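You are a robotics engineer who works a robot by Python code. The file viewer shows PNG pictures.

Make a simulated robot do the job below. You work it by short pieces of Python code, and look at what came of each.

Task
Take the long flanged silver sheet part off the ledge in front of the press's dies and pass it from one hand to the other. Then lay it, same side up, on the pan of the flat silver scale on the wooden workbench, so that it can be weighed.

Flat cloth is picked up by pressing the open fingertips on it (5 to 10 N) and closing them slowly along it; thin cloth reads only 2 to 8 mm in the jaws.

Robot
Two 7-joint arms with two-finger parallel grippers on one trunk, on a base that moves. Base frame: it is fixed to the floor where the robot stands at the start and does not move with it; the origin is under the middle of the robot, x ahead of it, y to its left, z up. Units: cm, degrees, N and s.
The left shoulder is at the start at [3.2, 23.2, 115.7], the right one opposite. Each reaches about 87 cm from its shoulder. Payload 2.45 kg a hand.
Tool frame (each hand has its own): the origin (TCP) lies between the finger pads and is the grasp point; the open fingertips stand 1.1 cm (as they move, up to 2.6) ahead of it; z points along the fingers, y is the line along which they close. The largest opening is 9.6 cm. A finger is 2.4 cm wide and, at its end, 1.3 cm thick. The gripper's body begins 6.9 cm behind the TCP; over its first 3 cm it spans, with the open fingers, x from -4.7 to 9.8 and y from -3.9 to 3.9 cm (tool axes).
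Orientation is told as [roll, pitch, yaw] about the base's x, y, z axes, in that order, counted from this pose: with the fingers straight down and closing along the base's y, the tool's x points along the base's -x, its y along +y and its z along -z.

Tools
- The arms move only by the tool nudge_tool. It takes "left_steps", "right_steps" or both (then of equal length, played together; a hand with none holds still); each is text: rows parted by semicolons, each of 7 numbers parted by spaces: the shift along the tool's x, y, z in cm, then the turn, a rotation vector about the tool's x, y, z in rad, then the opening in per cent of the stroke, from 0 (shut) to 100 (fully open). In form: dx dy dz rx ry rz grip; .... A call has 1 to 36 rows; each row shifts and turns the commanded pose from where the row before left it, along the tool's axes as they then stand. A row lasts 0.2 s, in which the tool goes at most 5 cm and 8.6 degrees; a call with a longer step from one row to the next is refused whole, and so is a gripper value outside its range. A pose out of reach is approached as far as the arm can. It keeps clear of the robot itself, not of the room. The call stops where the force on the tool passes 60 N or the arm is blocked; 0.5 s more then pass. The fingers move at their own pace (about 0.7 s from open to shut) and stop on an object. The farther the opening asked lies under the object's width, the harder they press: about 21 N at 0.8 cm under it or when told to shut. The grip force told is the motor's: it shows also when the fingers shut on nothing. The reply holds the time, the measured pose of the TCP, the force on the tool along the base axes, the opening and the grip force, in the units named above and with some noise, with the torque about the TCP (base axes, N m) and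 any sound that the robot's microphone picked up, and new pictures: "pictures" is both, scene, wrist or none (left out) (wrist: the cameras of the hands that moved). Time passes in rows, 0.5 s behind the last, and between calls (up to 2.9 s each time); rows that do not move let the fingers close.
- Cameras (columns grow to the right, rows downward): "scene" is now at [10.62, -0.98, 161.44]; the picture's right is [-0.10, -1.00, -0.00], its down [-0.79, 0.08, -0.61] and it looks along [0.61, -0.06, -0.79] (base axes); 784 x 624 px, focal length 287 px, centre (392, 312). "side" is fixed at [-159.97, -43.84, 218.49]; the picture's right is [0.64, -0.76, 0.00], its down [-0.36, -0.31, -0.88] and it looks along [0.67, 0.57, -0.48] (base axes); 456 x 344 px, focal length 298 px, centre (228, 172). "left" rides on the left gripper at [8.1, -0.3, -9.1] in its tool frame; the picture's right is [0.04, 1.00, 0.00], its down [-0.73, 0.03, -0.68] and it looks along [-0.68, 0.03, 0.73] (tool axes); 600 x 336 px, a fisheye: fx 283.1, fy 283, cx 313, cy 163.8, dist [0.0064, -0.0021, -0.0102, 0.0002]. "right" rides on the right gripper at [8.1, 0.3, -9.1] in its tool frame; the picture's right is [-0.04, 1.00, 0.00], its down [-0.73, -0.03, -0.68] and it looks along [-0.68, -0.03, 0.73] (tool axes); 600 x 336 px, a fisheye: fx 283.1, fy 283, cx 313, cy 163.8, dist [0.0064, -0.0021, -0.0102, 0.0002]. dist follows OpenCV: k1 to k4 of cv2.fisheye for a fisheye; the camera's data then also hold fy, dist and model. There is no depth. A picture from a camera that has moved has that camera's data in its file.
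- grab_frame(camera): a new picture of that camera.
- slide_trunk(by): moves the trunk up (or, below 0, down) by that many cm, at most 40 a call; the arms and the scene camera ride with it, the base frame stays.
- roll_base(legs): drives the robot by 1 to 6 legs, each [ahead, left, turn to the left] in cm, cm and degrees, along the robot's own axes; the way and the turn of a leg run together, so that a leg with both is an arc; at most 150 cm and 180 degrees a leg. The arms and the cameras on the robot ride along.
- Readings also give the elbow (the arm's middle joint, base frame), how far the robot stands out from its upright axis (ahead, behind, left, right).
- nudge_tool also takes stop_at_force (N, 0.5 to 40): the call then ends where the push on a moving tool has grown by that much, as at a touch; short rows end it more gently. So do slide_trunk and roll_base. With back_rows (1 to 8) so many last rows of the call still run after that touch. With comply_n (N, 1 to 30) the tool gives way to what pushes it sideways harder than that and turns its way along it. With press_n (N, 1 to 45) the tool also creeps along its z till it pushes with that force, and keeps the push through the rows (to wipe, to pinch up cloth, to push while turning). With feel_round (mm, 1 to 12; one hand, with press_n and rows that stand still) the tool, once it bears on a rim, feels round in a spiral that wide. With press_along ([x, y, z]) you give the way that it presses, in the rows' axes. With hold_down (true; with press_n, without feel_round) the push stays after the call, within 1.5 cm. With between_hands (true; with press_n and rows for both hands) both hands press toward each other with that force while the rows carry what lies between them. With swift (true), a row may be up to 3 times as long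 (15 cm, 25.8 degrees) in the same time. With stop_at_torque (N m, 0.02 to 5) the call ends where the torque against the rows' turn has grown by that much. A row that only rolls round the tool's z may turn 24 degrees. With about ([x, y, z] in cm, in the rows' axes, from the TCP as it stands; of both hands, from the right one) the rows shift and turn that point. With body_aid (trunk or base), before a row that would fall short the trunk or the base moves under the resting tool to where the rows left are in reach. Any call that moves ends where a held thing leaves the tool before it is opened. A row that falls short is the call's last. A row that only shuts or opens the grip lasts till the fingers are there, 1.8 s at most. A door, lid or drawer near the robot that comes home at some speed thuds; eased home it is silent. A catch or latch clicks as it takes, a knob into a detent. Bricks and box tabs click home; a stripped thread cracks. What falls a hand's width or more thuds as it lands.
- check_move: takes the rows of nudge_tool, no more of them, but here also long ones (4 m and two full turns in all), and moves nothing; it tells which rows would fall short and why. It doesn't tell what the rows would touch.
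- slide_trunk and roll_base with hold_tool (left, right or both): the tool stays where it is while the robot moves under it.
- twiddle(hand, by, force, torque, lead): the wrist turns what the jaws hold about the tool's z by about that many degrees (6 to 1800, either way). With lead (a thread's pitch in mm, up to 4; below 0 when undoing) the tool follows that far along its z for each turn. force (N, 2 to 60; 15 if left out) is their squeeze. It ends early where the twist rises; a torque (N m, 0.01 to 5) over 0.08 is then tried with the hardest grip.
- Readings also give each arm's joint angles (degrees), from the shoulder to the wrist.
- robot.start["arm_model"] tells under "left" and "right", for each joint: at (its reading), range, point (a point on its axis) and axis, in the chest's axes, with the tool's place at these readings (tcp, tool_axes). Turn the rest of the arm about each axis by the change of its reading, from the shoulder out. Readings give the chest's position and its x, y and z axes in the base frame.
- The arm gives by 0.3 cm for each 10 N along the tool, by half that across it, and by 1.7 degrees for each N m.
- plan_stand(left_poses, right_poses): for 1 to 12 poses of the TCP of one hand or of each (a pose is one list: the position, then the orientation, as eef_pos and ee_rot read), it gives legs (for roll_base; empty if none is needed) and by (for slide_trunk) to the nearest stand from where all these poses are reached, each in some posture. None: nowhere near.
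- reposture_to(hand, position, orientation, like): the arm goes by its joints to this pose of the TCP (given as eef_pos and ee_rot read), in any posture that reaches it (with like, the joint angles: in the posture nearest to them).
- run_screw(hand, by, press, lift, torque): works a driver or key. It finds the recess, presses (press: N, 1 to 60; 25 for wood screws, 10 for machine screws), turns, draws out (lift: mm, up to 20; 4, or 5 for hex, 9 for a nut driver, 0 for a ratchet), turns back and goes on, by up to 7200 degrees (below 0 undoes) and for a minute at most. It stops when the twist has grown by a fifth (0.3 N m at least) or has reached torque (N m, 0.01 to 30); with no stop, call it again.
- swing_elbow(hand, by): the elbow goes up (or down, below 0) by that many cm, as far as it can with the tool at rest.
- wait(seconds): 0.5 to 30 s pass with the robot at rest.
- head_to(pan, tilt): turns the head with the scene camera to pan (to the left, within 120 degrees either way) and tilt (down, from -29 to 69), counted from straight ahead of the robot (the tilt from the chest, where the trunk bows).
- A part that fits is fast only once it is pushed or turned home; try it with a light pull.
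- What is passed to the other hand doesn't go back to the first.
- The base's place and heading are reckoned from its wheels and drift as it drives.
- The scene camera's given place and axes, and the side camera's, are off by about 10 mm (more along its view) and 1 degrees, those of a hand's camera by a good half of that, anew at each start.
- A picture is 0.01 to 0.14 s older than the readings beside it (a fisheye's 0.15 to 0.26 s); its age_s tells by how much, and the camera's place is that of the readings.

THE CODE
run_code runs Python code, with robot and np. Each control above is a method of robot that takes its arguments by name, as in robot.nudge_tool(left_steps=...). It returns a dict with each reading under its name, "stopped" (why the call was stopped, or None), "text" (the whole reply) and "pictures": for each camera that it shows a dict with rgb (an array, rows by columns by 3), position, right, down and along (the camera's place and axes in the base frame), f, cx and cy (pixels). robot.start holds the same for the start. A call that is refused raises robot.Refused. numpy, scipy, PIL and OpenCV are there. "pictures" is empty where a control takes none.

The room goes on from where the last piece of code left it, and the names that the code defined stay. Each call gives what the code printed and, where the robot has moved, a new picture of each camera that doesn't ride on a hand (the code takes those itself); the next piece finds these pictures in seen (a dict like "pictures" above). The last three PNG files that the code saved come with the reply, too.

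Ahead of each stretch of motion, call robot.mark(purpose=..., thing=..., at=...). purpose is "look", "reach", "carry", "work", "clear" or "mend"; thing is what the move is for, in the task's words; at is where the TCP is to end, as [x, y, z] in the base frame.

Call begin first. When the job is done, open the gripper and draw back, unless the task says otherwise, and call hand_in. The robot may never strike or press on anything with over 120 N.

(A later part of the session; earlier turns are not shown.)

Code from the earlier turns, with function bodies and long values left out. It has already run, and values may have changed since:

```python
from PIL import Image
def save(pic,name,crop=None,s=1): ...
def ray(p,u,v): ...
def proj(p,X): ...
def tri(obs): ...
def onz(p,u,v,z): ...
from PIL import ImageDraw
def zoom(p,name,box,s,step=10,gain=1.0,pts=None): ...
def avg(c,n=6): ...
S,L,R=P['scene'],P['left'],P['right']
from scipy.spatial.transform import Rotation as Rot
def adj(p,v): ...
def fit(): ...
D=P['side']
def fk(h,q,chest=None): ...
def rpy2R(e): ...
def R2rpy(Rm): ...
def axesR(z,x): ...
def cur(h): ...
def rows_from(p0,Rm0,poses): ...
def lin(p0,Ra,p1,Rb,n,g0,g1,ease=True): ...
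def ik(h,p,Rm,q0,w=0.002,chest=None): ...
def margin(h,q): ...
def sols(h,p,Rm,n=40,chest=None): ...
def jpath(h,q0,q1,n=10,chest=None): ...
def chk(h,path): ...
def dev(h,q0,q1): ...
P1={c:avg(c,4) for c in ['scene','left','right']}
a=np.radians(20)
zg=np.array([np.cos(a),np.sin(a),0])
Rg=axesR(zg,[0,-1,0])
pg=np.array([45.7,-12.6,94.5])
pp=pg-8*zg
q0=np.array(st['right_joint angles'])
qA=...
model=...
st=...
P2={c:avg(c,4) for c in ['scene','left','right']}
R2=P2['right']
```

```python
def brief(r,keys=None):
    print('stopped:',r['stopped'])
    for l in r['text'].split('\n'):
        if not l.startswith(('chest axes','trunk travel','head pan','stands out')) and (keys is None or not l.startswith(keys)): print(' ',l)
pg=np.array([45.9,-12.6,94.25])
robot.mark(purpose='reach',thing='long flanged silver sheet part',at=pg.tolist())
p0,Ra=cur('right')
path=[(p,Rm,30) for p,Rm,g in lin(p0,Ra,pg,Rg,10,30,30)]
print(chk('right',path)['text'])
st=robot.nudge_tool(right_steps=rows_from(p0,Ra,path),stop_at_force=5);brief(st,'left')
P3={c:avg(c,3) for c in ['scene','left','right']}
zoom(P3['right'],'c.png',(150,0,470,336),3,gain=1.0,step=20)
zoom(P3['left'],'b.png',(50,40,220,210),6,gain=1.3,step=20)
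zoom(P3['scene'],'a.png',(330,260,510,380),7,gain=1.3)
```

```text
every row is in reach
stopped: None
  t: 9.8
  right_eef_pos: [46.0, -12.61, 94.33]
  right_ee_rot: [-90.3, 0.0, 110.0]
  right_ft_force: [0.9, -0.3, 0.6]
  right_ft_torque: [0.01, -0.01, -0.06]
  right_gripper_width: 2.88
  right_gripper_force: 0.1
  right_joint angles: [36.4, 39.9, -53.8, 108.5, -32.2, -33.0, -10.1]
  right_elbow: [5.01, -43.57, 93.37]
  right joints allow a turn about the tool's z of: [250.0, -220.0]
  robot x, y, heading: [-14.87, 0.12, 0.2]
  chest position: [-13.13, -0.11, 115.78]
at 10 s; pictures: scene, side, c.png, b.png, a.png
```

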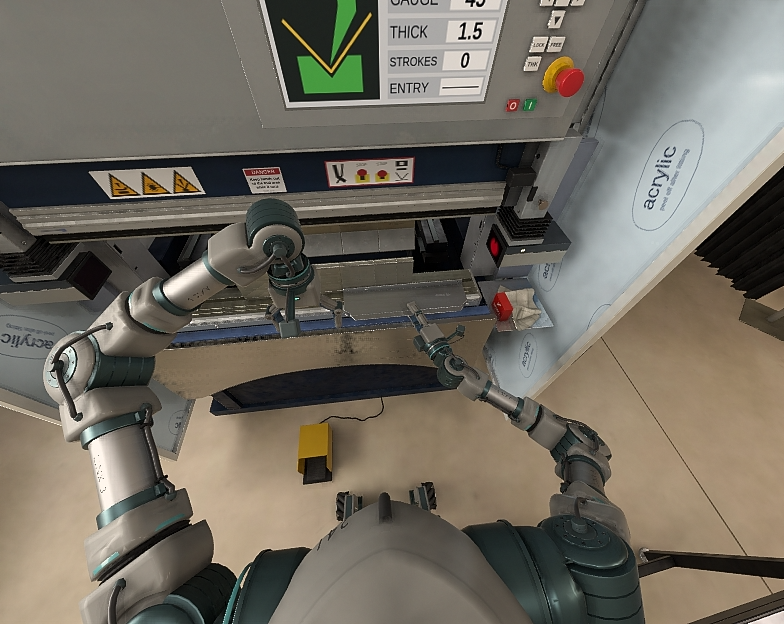

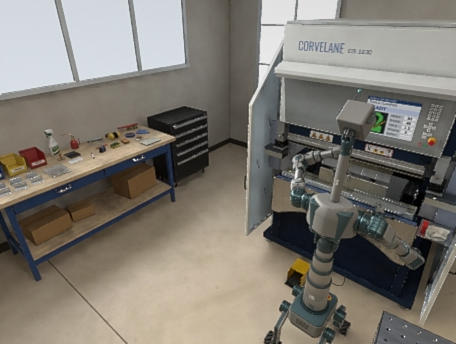

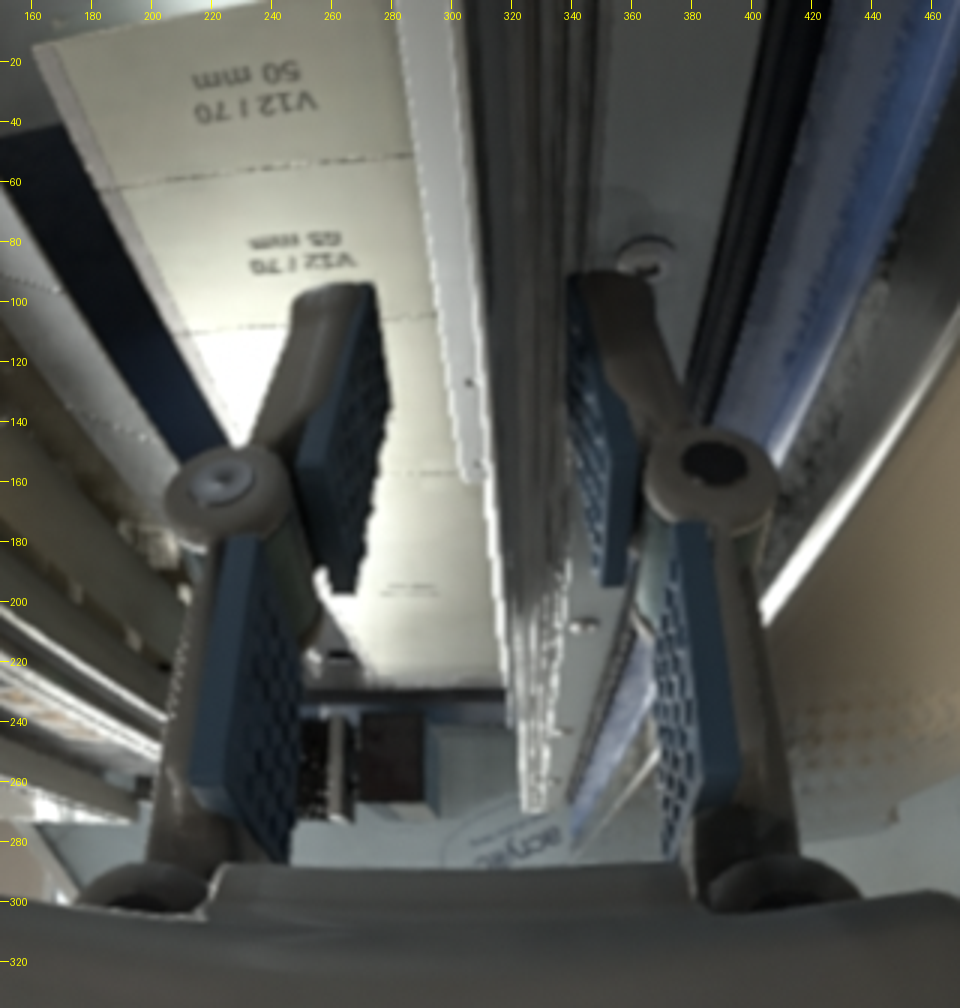

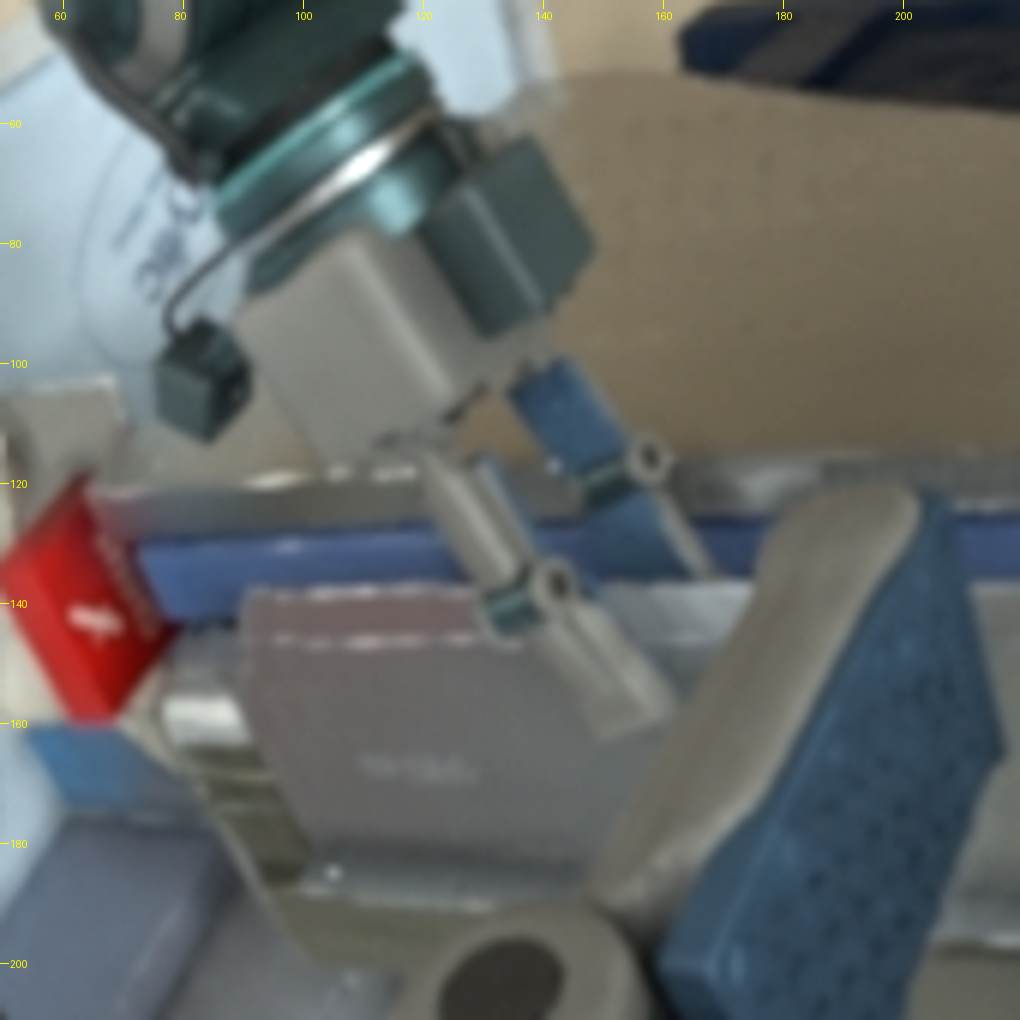

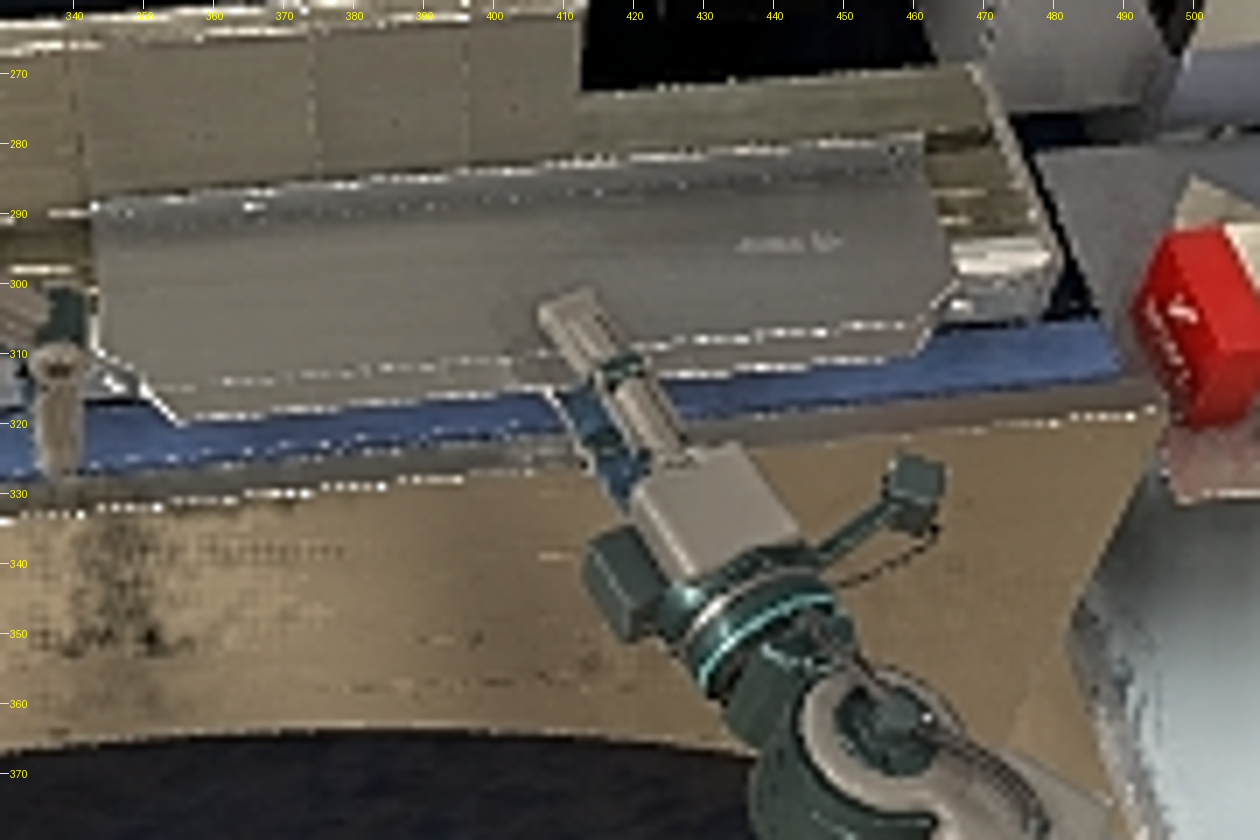

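```python
r=robot.grab_frame(camera='side');print(r.keys())
robot.mark(purpose='reach',thing='long flanged silver sheet part',at=pg.tolist())
st=robot.nudge_tool(right_steps='0 0 0 0 0 0 0');brief(st,'left')
p=avg('right',2);zoom(p,'c.png',(200,0,420,336),3,gain=1.0,step=20)
p=avg('scene',2);zoom(p,'a.png',(330,260,510,380),6,gain=1.3)
```

```text
dict_keys(['stopped', 'text', 'taken', 'pictures'])
stopped: None
  t: 11.0
  right_eef_pos: [45.96, -12.57, 94.33]
  right_ee_rot: [-89.9, -0.5, 110.0]
  right_ft_force: [0.5, -0.6, -0.5]
  right_mean force: [-0.11, 0.07, -0.25]
  right_ft_torque: [0.1, 0.12, 0.02]
  right_gripper_width: 0.12
  right_gripper_force: 16.8
  right_joint angles: [36.6, 40.1, -53.9, 108.8, -31.4, -33.3, -10.2]
  right_elbow: [5.04, -43.61, 93.22]
  right joints allow a turn about the tool's z of: [250.0, -220.0]
  robot x, y, heading: [-14.87, 0.12, 0.2]
  chest position: [-13.04, -0.08, 115.6]
at 11 s; pictures: scene, side, c.png, a.png
```

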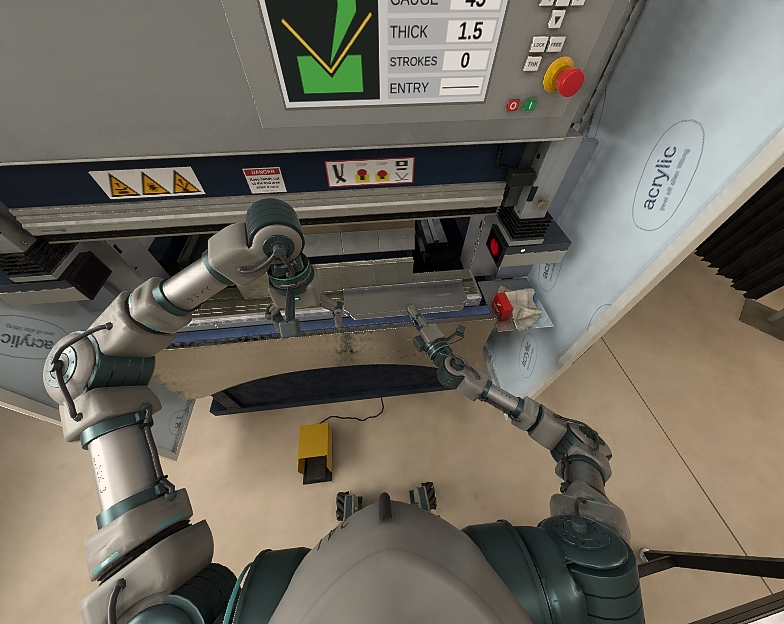

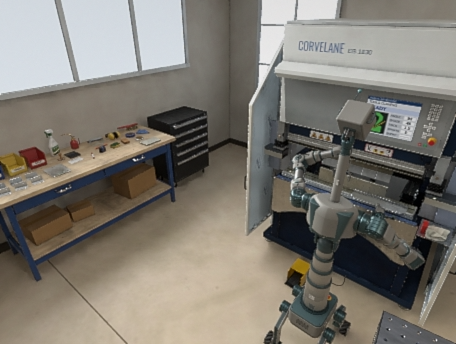

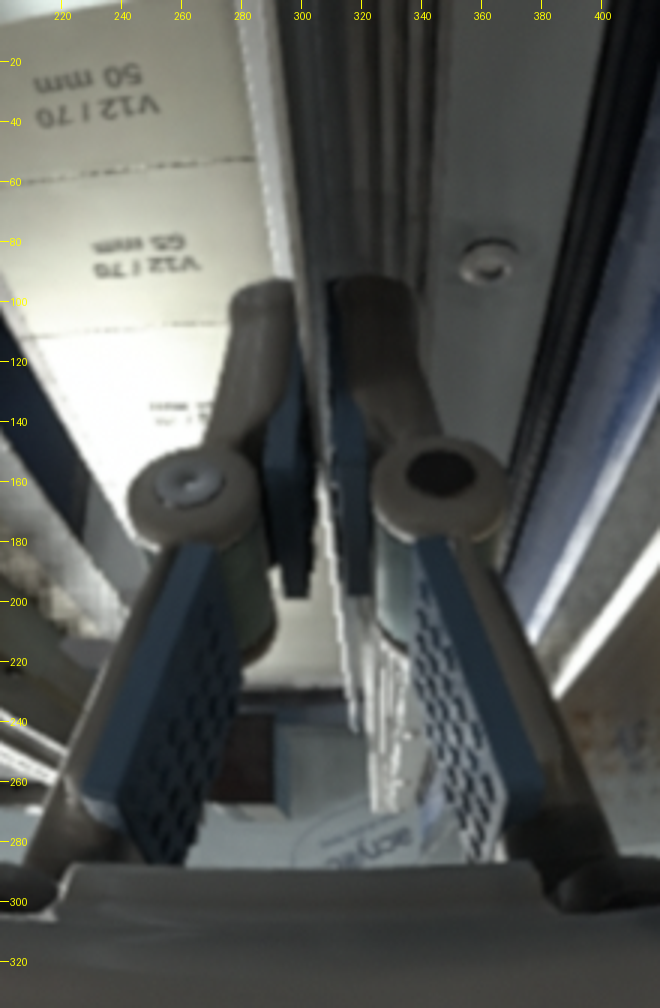

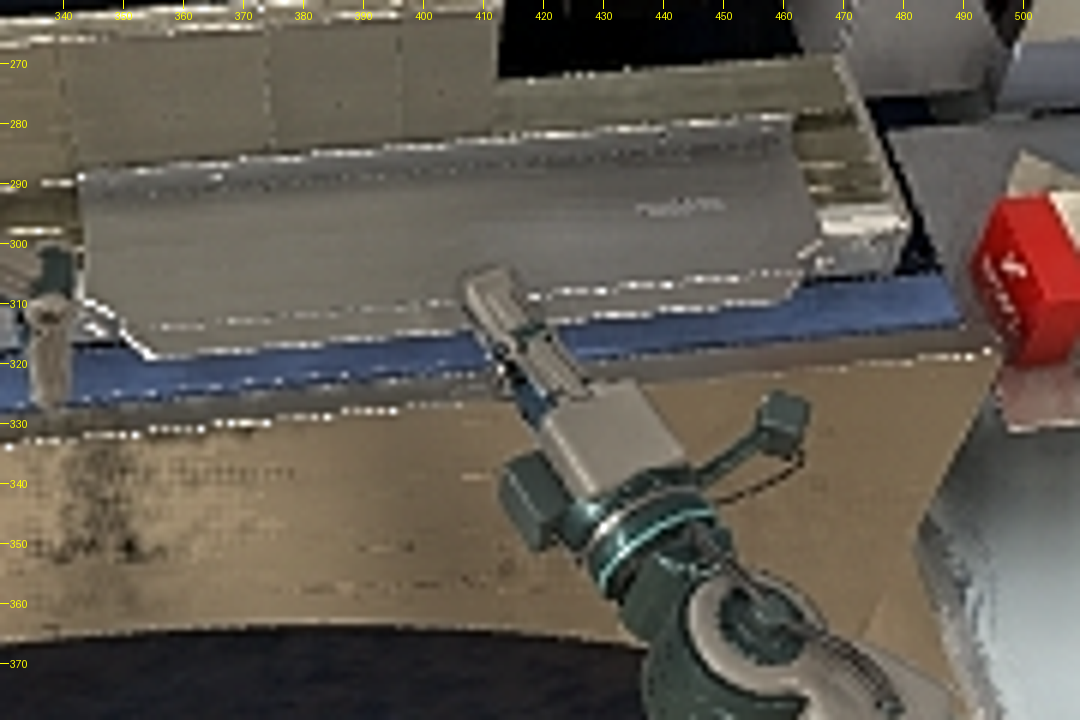

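```python
tg=np.array([40.0,-12.6,100.0])
robot.mark(purpose='carry',thing='long flanged silver sheet part',at=tg.tolist())
way=[(-0.05,0.35),(-0.3,1.0),(-0.9,1.9),(-1.9,2.9),(-3.1,3.9),(-4.3,4.8),(-5.3,5.4),(-5.9,5.75),(-5.9,5.75),(-5.9,5.75),(-5.9,5.75),(-5.9,5.75)]
path=[(pg+np.array([a,0,b]),Rg,0) for a,b in way]
st=robot.nudge_tool(right_steps=rows_from(pg,Rg,path));brief(st,'left')
cmdR=(path[-1][0],Rg)
P4={c:avg(c,3) for c in ['scene','left','right']}
zoom(P4['right'],'c.png',(200,0,420,336),3,gain=1.0,step=20)
zoom(P4['left'],'b.png',(30,40,330,220),5,gain=1.3,step=20)
zoom(P4['scene'],'a.png',(330,260,510,380),7,gain=1.3)
```

```text
stopped: None
  t: 14.0
  right_eef_pos: [40.19, -12.65, 100.01]
  right_ee_rot: [-90.2, -0.2, 109.9]
  right_ft_force: [-0.4, 0.3, -5.1]
  right_mean force: [-0.19, 0.03, -4.31]
  right_ft_torque: [-0.07, 0.25, 0.01]
  right_gripper_width: 0.12
  right_gripper_force: 17.5
  right_joint angles: [38.0, 47.2, -55.4, 125.8, -24.0, -45.0, -14.8]
  right_elbow: [4.27, -46.8, 95.7]
  right joints allow a turn about the tool's z of: [240.0, -220.0]
  robot x, y, heading: [-14.87, 0.12, 0.2]
  chest position: [-13.05, -0.11, 115.62]
at 14 s; pictures: scene, side, c.png, b.png, a.png
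```

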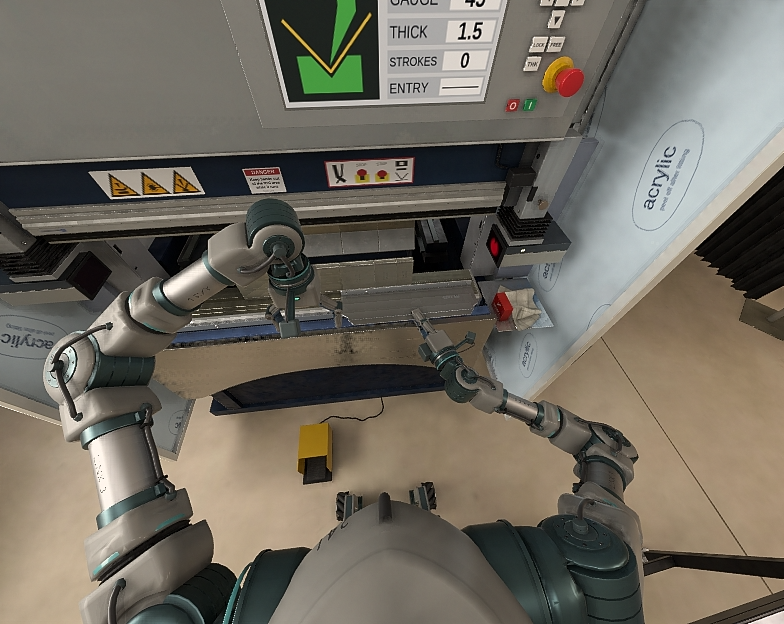

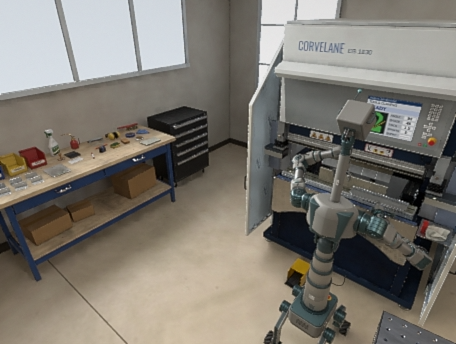

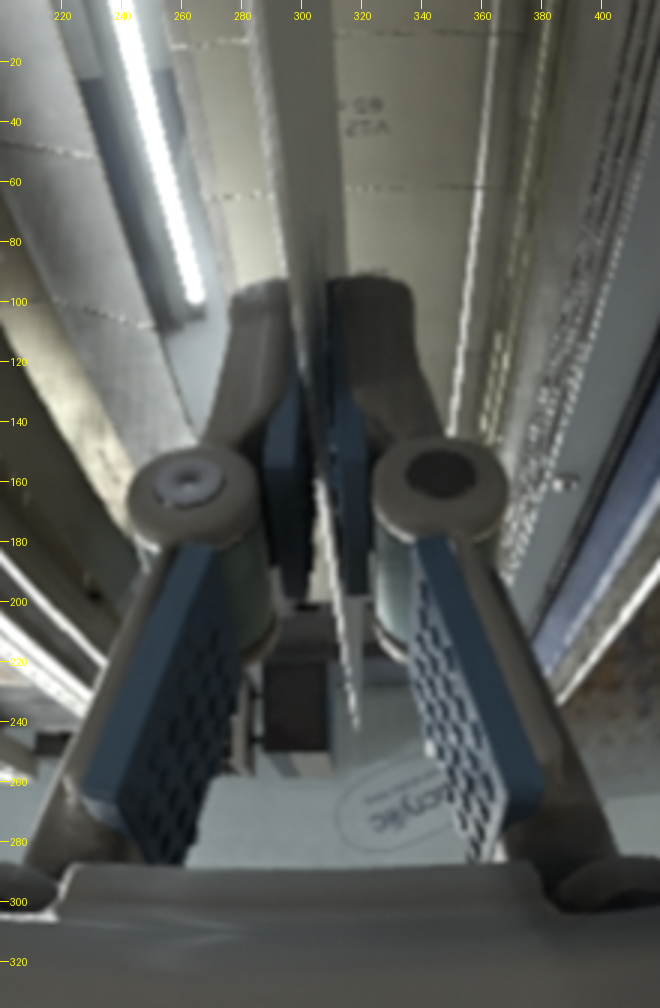

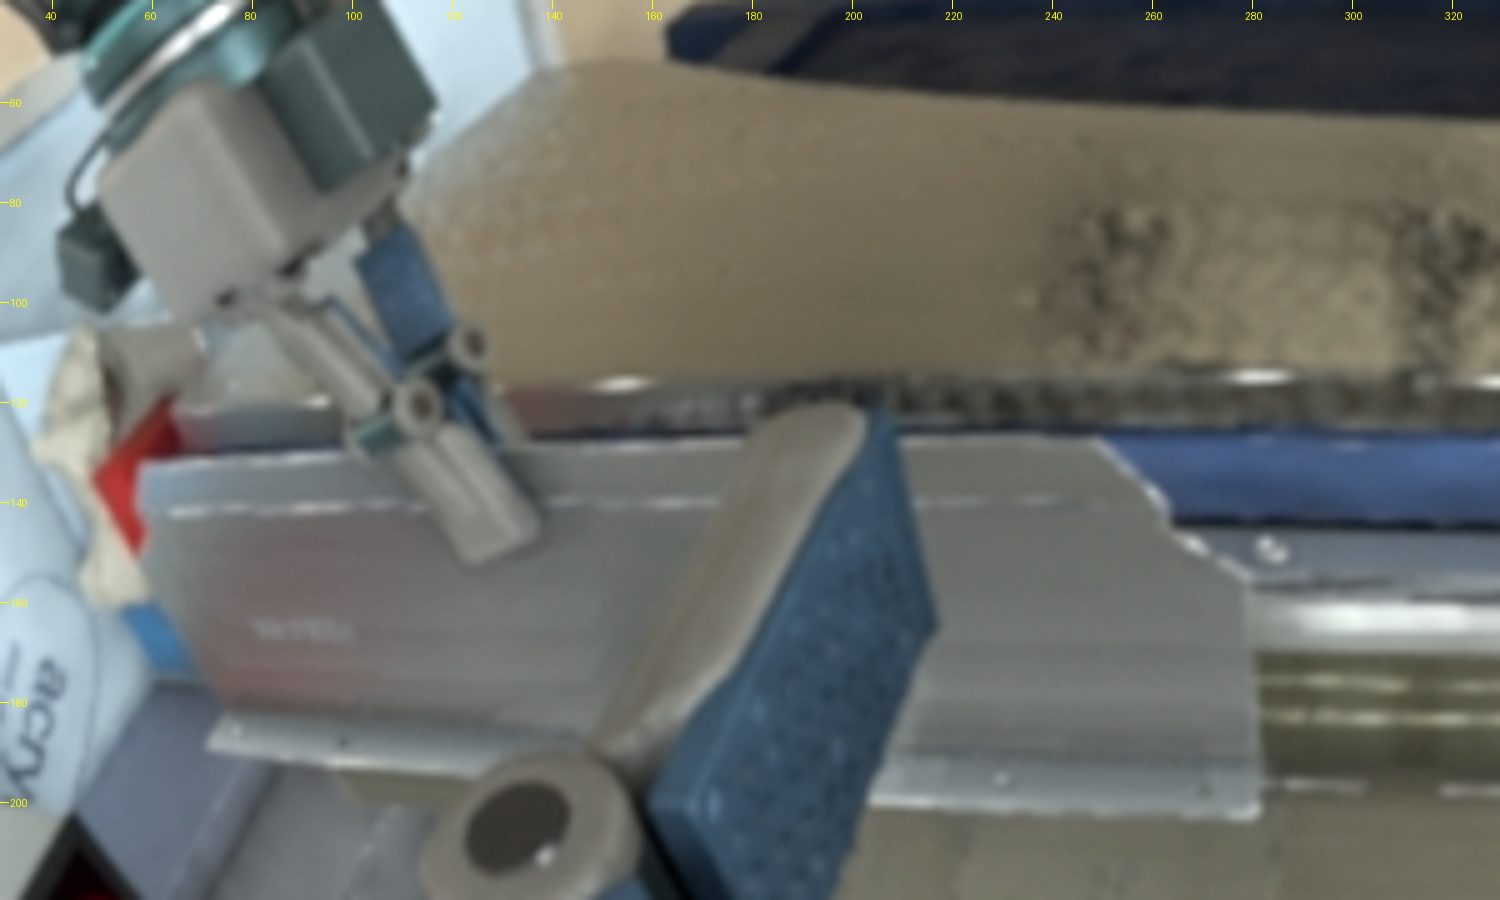

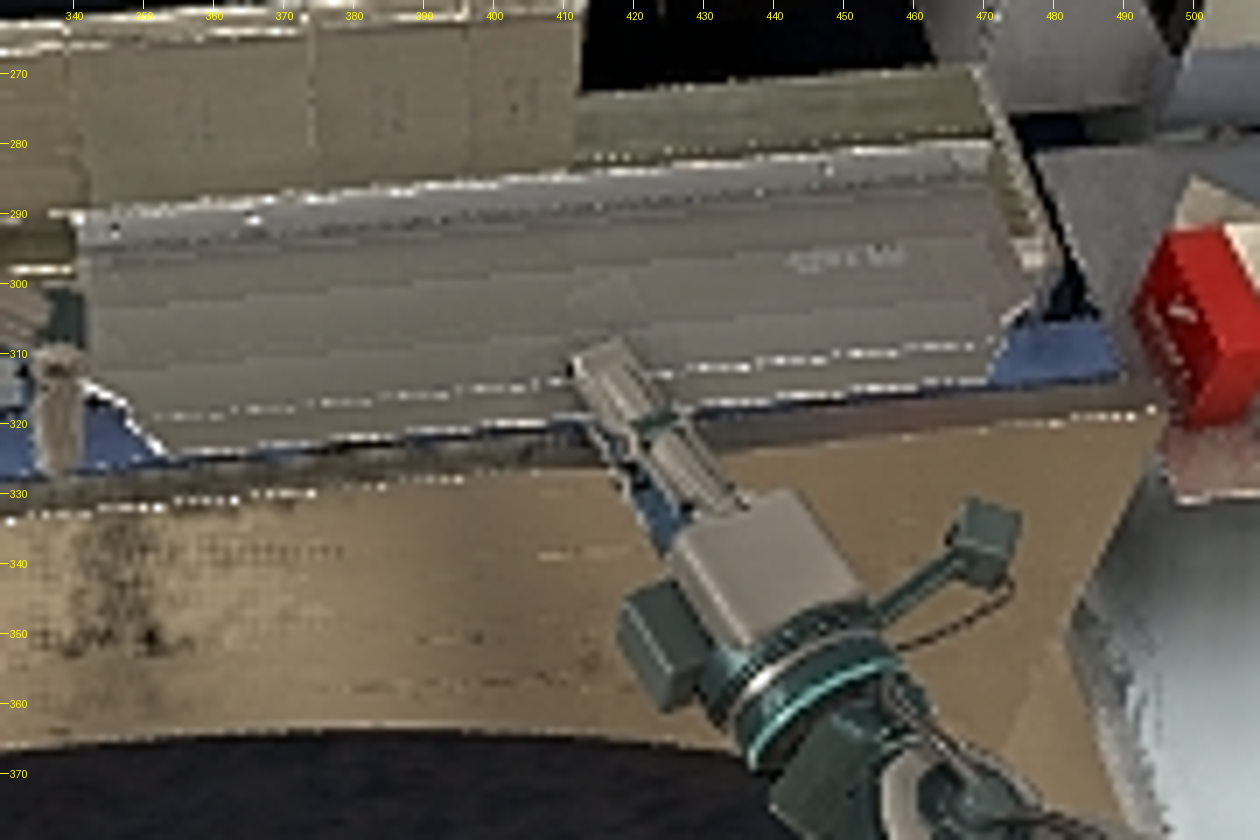

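```python
S4=P4['scene']
print('doorL bottom',[onz(S4,177,459,z) for z in(0,10,20,30)],[onz(D,247,235,z) for z in(0,10,20,30)],tri([(S4,177,459),(D,247,235)]))
print('pedal',[onz(S4,u,v,0) for u,v in((303,484),(333,481))])
def simlegs(x0,legs,n=8):
    x,y,h=x0;h=np.radians(h);out=[]
    for a,l,t in legs:
        t=np.radians(t)
        for i in range(200):
            hh=h+t/400;x+=(a*np.cos(hh)-l*np.sin(hh))/200;y+=(a*np.sin(hh)+l*np.cos(hh))/200;h+=t/200
            if (i+1)%(200//n)==0: out.append((x,y,np.degrees(h)))
    return np.array(out)
legs=[[-10,30,25],[58,50,65]]
tr=simlegs((-15,0,0),legs,5)
for x,y,h in tr:
    Rz=Rot.from_euler('z',h,degrees=True).as_matrix()[:2,:2]
    f=lambda p:(np.array([x,y])+Rz@np.array(p)).round(0)
    print(np.round([x,y,h]),'partR',f([66,-30]),'partL',f([66,9]),'wheelFL',f([29,24]),'wheelFR',f([29,-24]),'BR',f([-29,-24]),'elbR',f([19,-55]))
D=avg('side',10);zoom(D,'a.png',(30,140,100,190),20,gain=1.1);zoom(D,'b.png',(110,115,180,165),20,gain=1.1)
for z in(88,):
  print([onz(D,u,v,z) for u,v in((43,169),(61,163),(71,170),(54,177))],[onz(D,u,v,z) for u,v in((139,142),(153,136),(160,139),(146,145))])
```

```text
doorL bottom [array([ 36.24, 105.17,   0.  ]), array([33.74, 98.59, 10.  ]), array([31.24, 92.02, 20.  ]), array([28.74, 85.44, 30.  ])] [array([ 49.45, 105.31,   0.  ]), array([39.87, 98.48, 10.  ]), array([30.28, 91.66, 20.  ]), array([20.7 , 84.83, 30.  ])] (array([31.53, 92.67, 18.76]), [0.14, 0.14])
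pedal [array([18.81, 40.27,  0.  ]), array([18.66, 25.79,  0.  ])]
[-17.   6.   5.] partR [ 51. -18.] partL [48. 21.] wheelFL [10. 32.] wheelFR [ 14. -15.] BR [-44. -21.] elbR [  6. -47.]
[-20.  12.  10.] partR [50. -6.] partL [43. 32.] wheelFL [ 4. 40.] wheelFR [13. -7.] BR [-44. -17.] elbR [  8. -39.]
[-23.  17.  15.] partR [48.  5.] partL [38. 43.] wheelFL [-1. 48.] wheelFR [11.  1.] BR [-45. -14.] elbR [  9. -31.]
[-27.  22.  20.] partR [45. 17.] partL [32. 53.] wheelFL [-8. 55.] wheelFR [8. 9.] BR [-46. -10.] elbR [ 10. -23.]
[-31.  27.  25.] partR [41. 28.] partL [25. 63.] wheelFL [-15.  61.] wheelFR [ 5. 17.] BR [-47.  -7.] elbR [  9. -15.]
[-26.  41.  38.] partR [44. 58.] partL [20. 89.] wheelFL [-18.  78.] wheelFR [11. 40.] BR [-35.   5.] elbR [22. 10.]
[-25.  57.  51.] partR [40. 89.] partL [  9. 114.] wheelFL [-26.  94.] wheelFR [12. 64.] BR [-25.  19.] elbR [29. 37.]
[-27.  72.  64.] partR [ 28. 118.] partL [ -7. 135.] wheelFL [-36. 108.] wheelFR [ 7. 87.] BR [-19.  35.] elbR [30. 65.]
[-33.  86.  77.] partR [ 11. 144.] partL [-27. 152.] wheelFL [-50. 120.] wheelFR [ -3. 109.] BR [-16.  52.] elbR [25. 92.]
[-42.  99.  90.] partR [-12. 165.] partL [-51. 165.] wheelFL [-66. 128.] wheelFR [-18. 128.] BR [-18.  70.] elbR [ 13. 118.]
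[array([-83.42, 247.11,  88.  ]), array([-67.  , 246.96,  88.  ]), array([-67.46, 225.11,  88.  ]), array([-83.37, 223.48,  88.  ])] [array([ 13.13, 233.41,  88.  ]), array([ 34.64, 236.18,  88.  ]), array([ 34.05, 222.42,  88.  ]), array([ 13.05, 220.32,  88.  ])]
at 14 s; pictures: a.png, b.png
```

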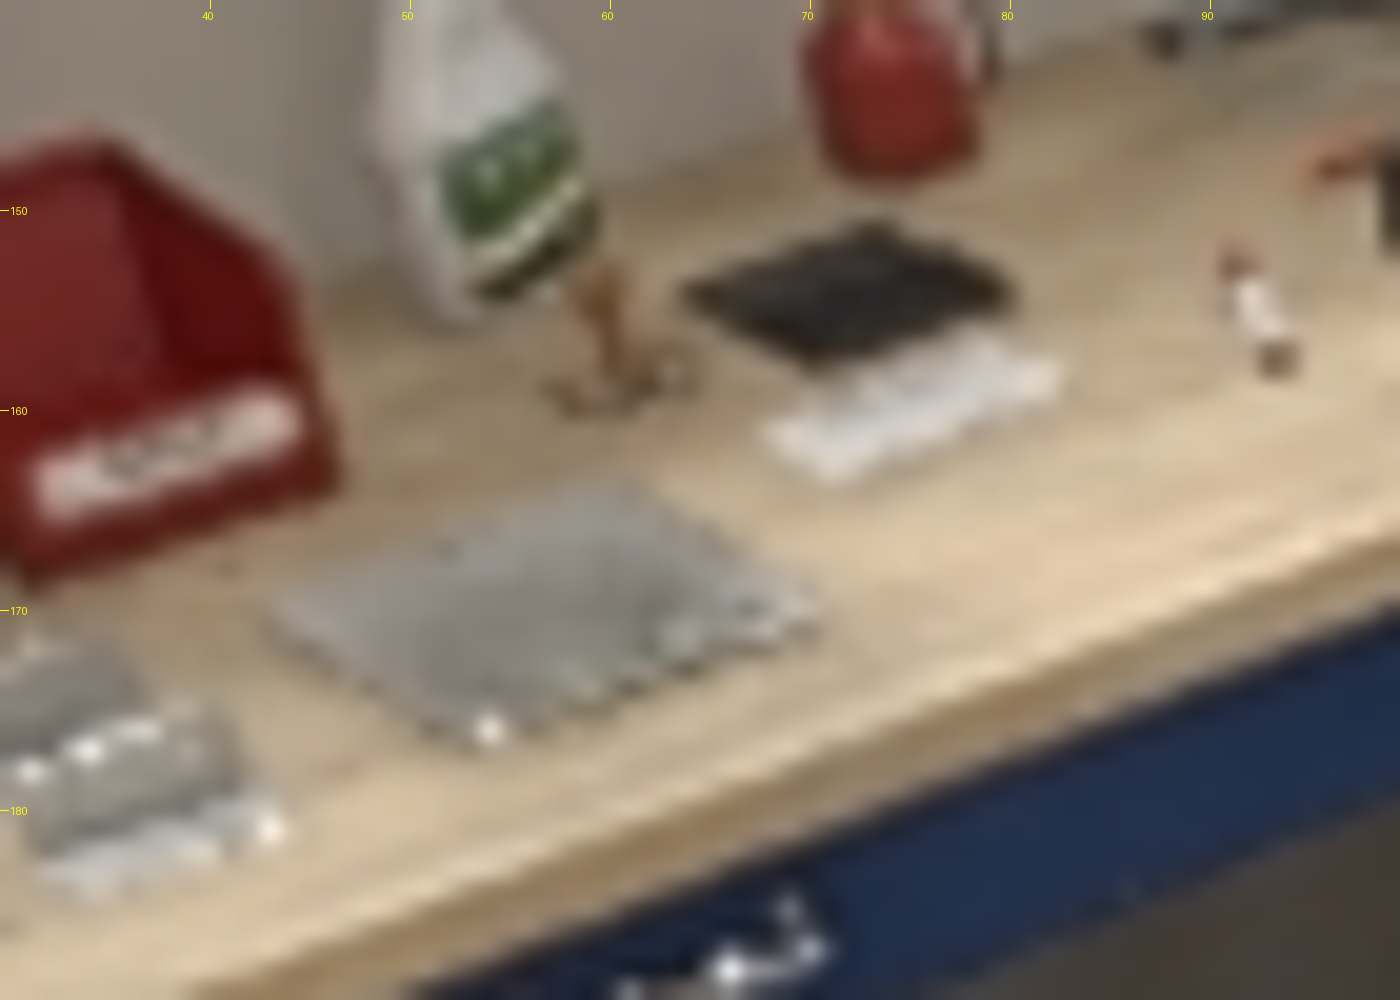

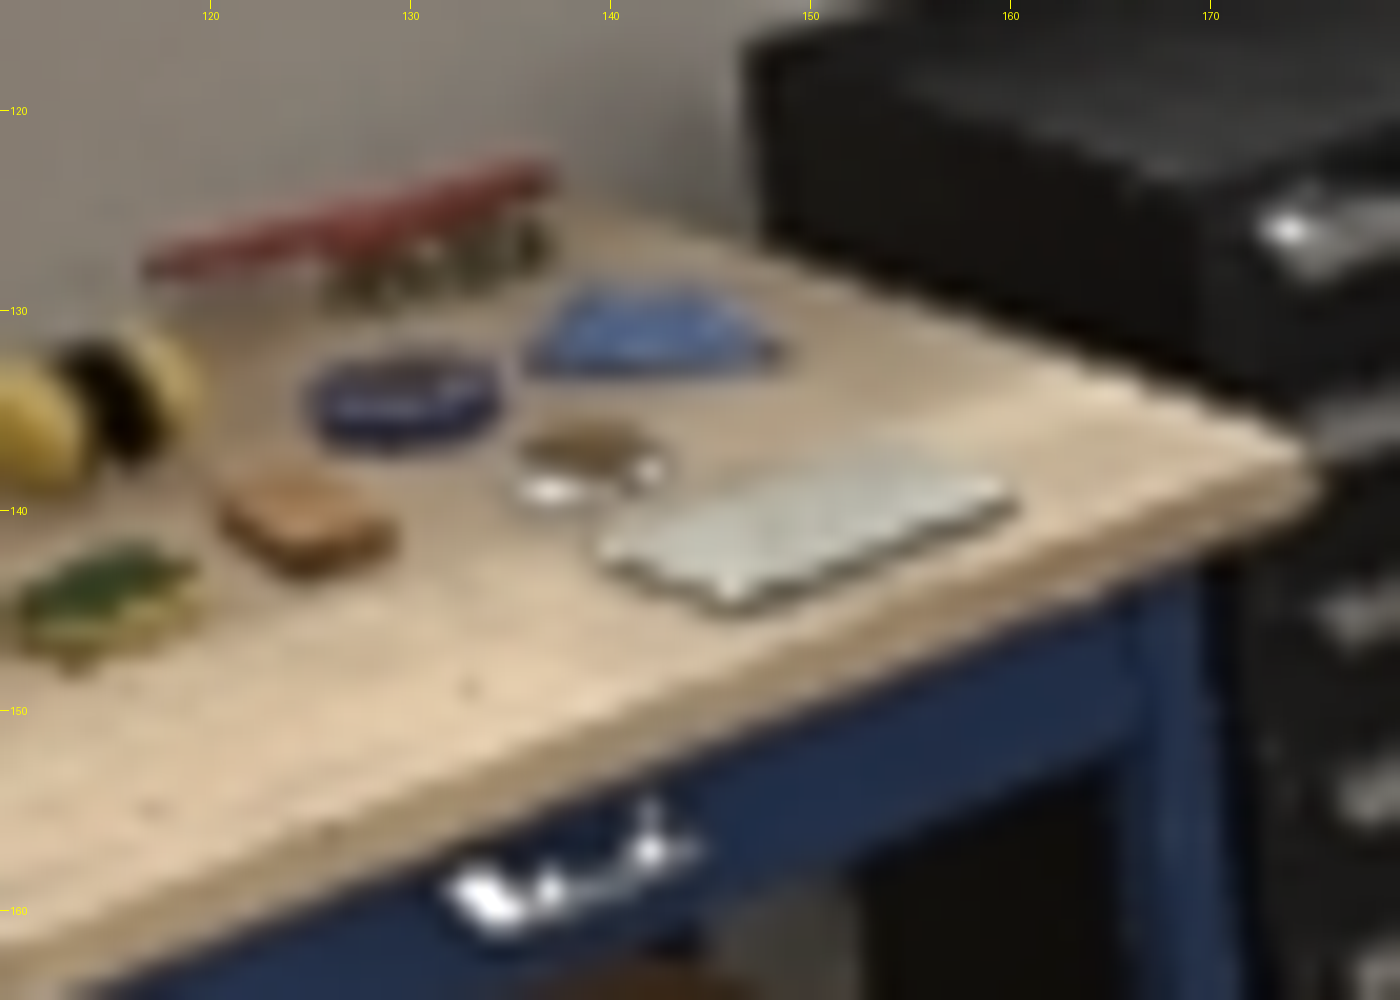

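```python
print([onz(D,u,343,0)[:2].tolist() for u in(0,60,120,180,228,280)])
legs=[[-16,16,12],[2,26,78],[80,22,0]]
tr=simlegs((-15,0,0),legs,5)
im=Image.fromarray(D['rgb']).resize((1368,1032),Image.BICUBIC);dr=ImageDraw.Draw(im)
for x,y,h in tr:
    Rz=Rot.from_euler('z',h,degrees=True).as_matrix()[:2,:2]
    f=lambda p:(np.array([x,y])+Rz@np.array(p)).round(0)
    print(np.round([x,y,h]),'partR',f([66,-30]),'partL',f([66,9]),'FL',f([29,24]),'BL',f([-29,24]),'BR',f([-29,-24]),'elbR',f([19,-55]),'elbL',f([33,46]))
    q=proj(D,[[*f(c),0] for c in([29,24],[-29,24],[-29,-24],[29,-24],[29,24])])*3
    dr.line([tuple(a) for a in q],fill='red')
im.save('a.png')
```

```text
[[-166.97, 173.13], [-138.06, 138.86], [-109.15, 104.59], [-80.24, 70.33], [-57.11, 42.91], [-32.06, 13.22]]
[-18.   3.   2.] partR [ 49. -24.] partL [47. 15.] FL [10. 28.] BL [-48.  26.] BR [-46. -22.] elbR [  3. -51.] elbL [13. 50.]
[-22.   6.   5.] partR [ 47. -18.] partL [43. 21.] FL [ 5. 32.] BL [-53.  28.] BR [-49. -20.] elbR [  2. -47.] elbL [ 7. 55.]
[-25.   9.   7.] partR [ 44. -13.] partL [39. 26.] FL [ 1. 36.] BL [-57.  29.] BR [-51. -18.] elbR [  1. -43.] elbL [ 2. 59.]
[-29.  12.  10.] partR [41. -7.] partL [35. 32.] FL [-4. 40.] BL [-61.  30.] BR [-53. -17.] elbR [ -1. -39.] elbL [-4. 63.]
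[-33.  14.  12.] partR [38. -1.] partL [30. 37.] FL [-9. 44.] BL [-66.  32.] BR [-56. -15.] elbR [ -3. -36.] elbL [-10.  66.]
[-34.  19.  28.] partR [38. 23.] partL [20. 58.] FL [-19.  54.] BL [-71.  27.] BR [-49. -15.] elbR [  8. -21.] elbL [-26.  75.]
[-37.  24.  43.] partR [32. 47.] partL [ 5. 75.] FL [-32.  61.] BL [-74.  21.] BR [-41. -14.] elbR [15. -3.] elbL [-44.  80.]
[-40.  27.  59.] partR [19. 68.] partL [-14.  88.] FL [-46.  64.] BL [-76.  15.] BR [-35. -10.] elbR [16. 15.] elbL [-63.  79.]
[-45.  30.  74.] partR [ 2. 85.] partL [-36.  96.] FL [-60.  64.] BL [-76.   8.] BR [-30.  -5.] elbR [13. 33.] elbL [-80.  74.]
[-50.  31.  90.] partR [-20.  97.] partL [-59.  97.] FL [-74.  60.] BL [-74.   2.] BR [-26.   2.] elbR [ 5. 50.] elbL [-96.  64.]
[-54.  47.  90.] partR [-24. 113.] partL [-63. 113.] FL [-78.  76.] BL [-78.  18.] BR [-30.  18.] elbR [ 1. 66.] elbL [-100.   80.]
[-59.  63.  90.] partR [-29. 129.] partL [-68. 129.] FL [-83.  92.] BL [-83.  34.] BR [-35.  34.] elbR [-4. 82.] elbL [-105.   96.]
[-63.  79.  90.] partR [-33. 145.] partL [-72. 145.] FL [-87. 108.] BL [-87.  50.] BR [-39.  50.] elbR [-8. 98.] elbL [-109.  112.]
[-68.  95.  90.] partR [-38. 161.] partL [-77. 161.] FL [-92. 124.] BL [-92.  66.] BR [-44.  66.] elbR [-13. 114.] elbL [-114.  128.]
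[-72. 111.  90.] partR [-42. 177.] partL [-81. 177.] FL [-96. 140.] BL [-96.  82.] BR [-48.  82.] elbR [-17. 130.] elbL [-118.  144.]
at 14 s; pictures: a.png
```

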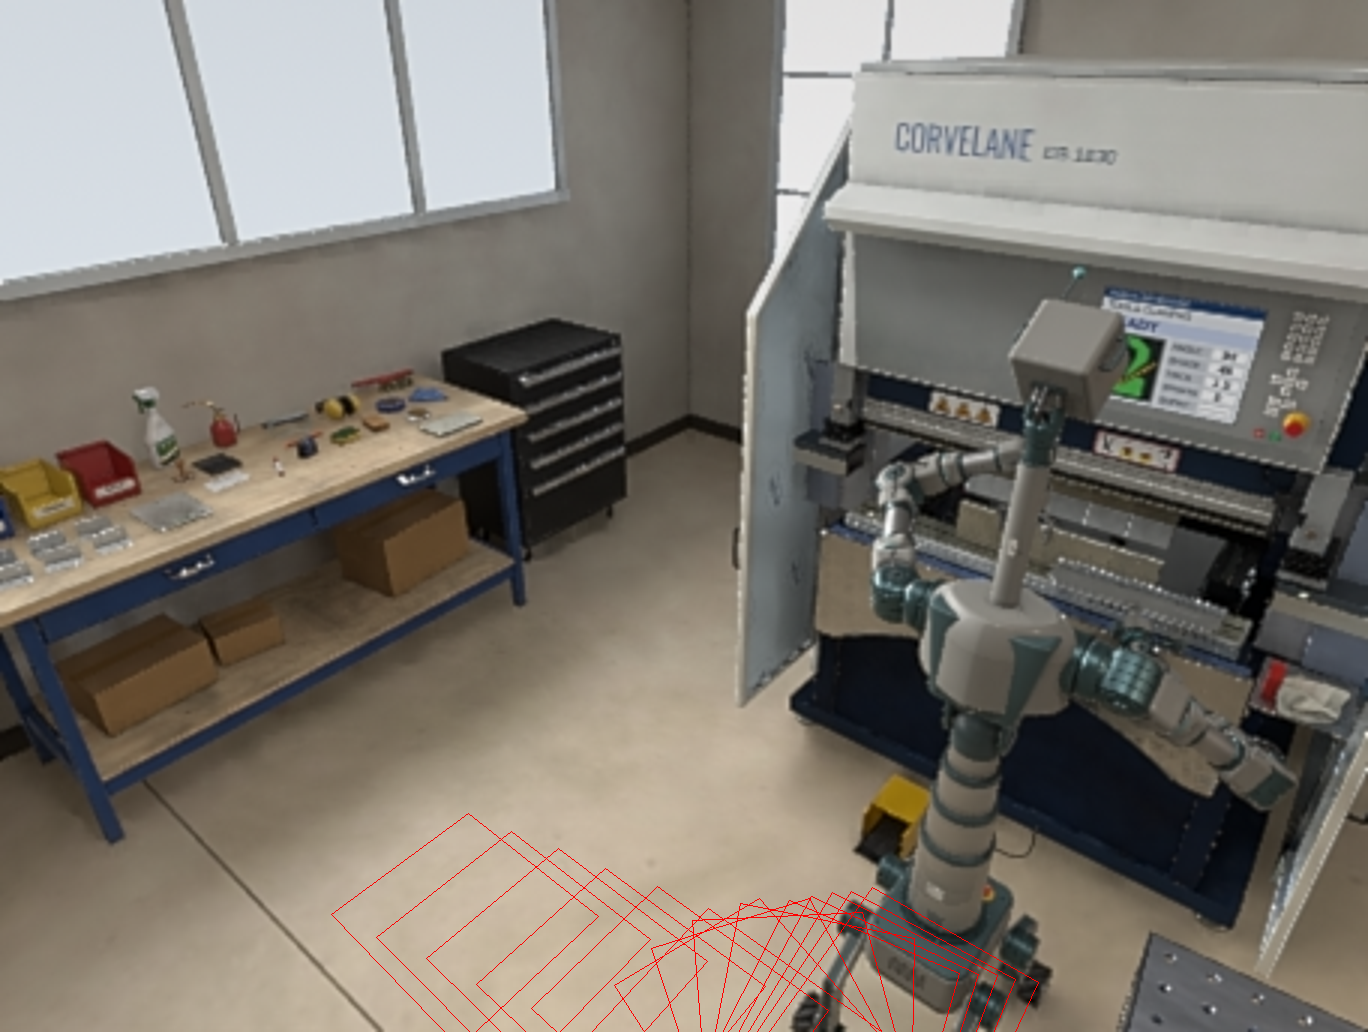

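```python
robot.mark(purpose='look',thing='way to the wooden workbench',at=[40.1,-12.6,100.0])
st=robot.head_to(pan=118,tilt=48)
S5=st['pictures']['scene']
im=Image.fromarray(S5['rgb']).resize((1568,1248),Image.BICUBIC);dr=ImageDraw.Draw(im)
for x,y,h in tr[3::2]:
    Rz=Rot.from_euler('z',h,degrees=True).as_matrix()[:2,:2]
    f=lambda p:(np.array([x,y])+Rz@np.array(p))
    q=proj(S5,[[*f(c),0] for c in([29,24],[-29,24],[-29,-24],[29,-24],[29,24])])*2
    dr.line([tuple(a) for a in q],fill='red')
im.save('a.png')
```

```text
at 16 s; pictures: scene, side, a.png
```

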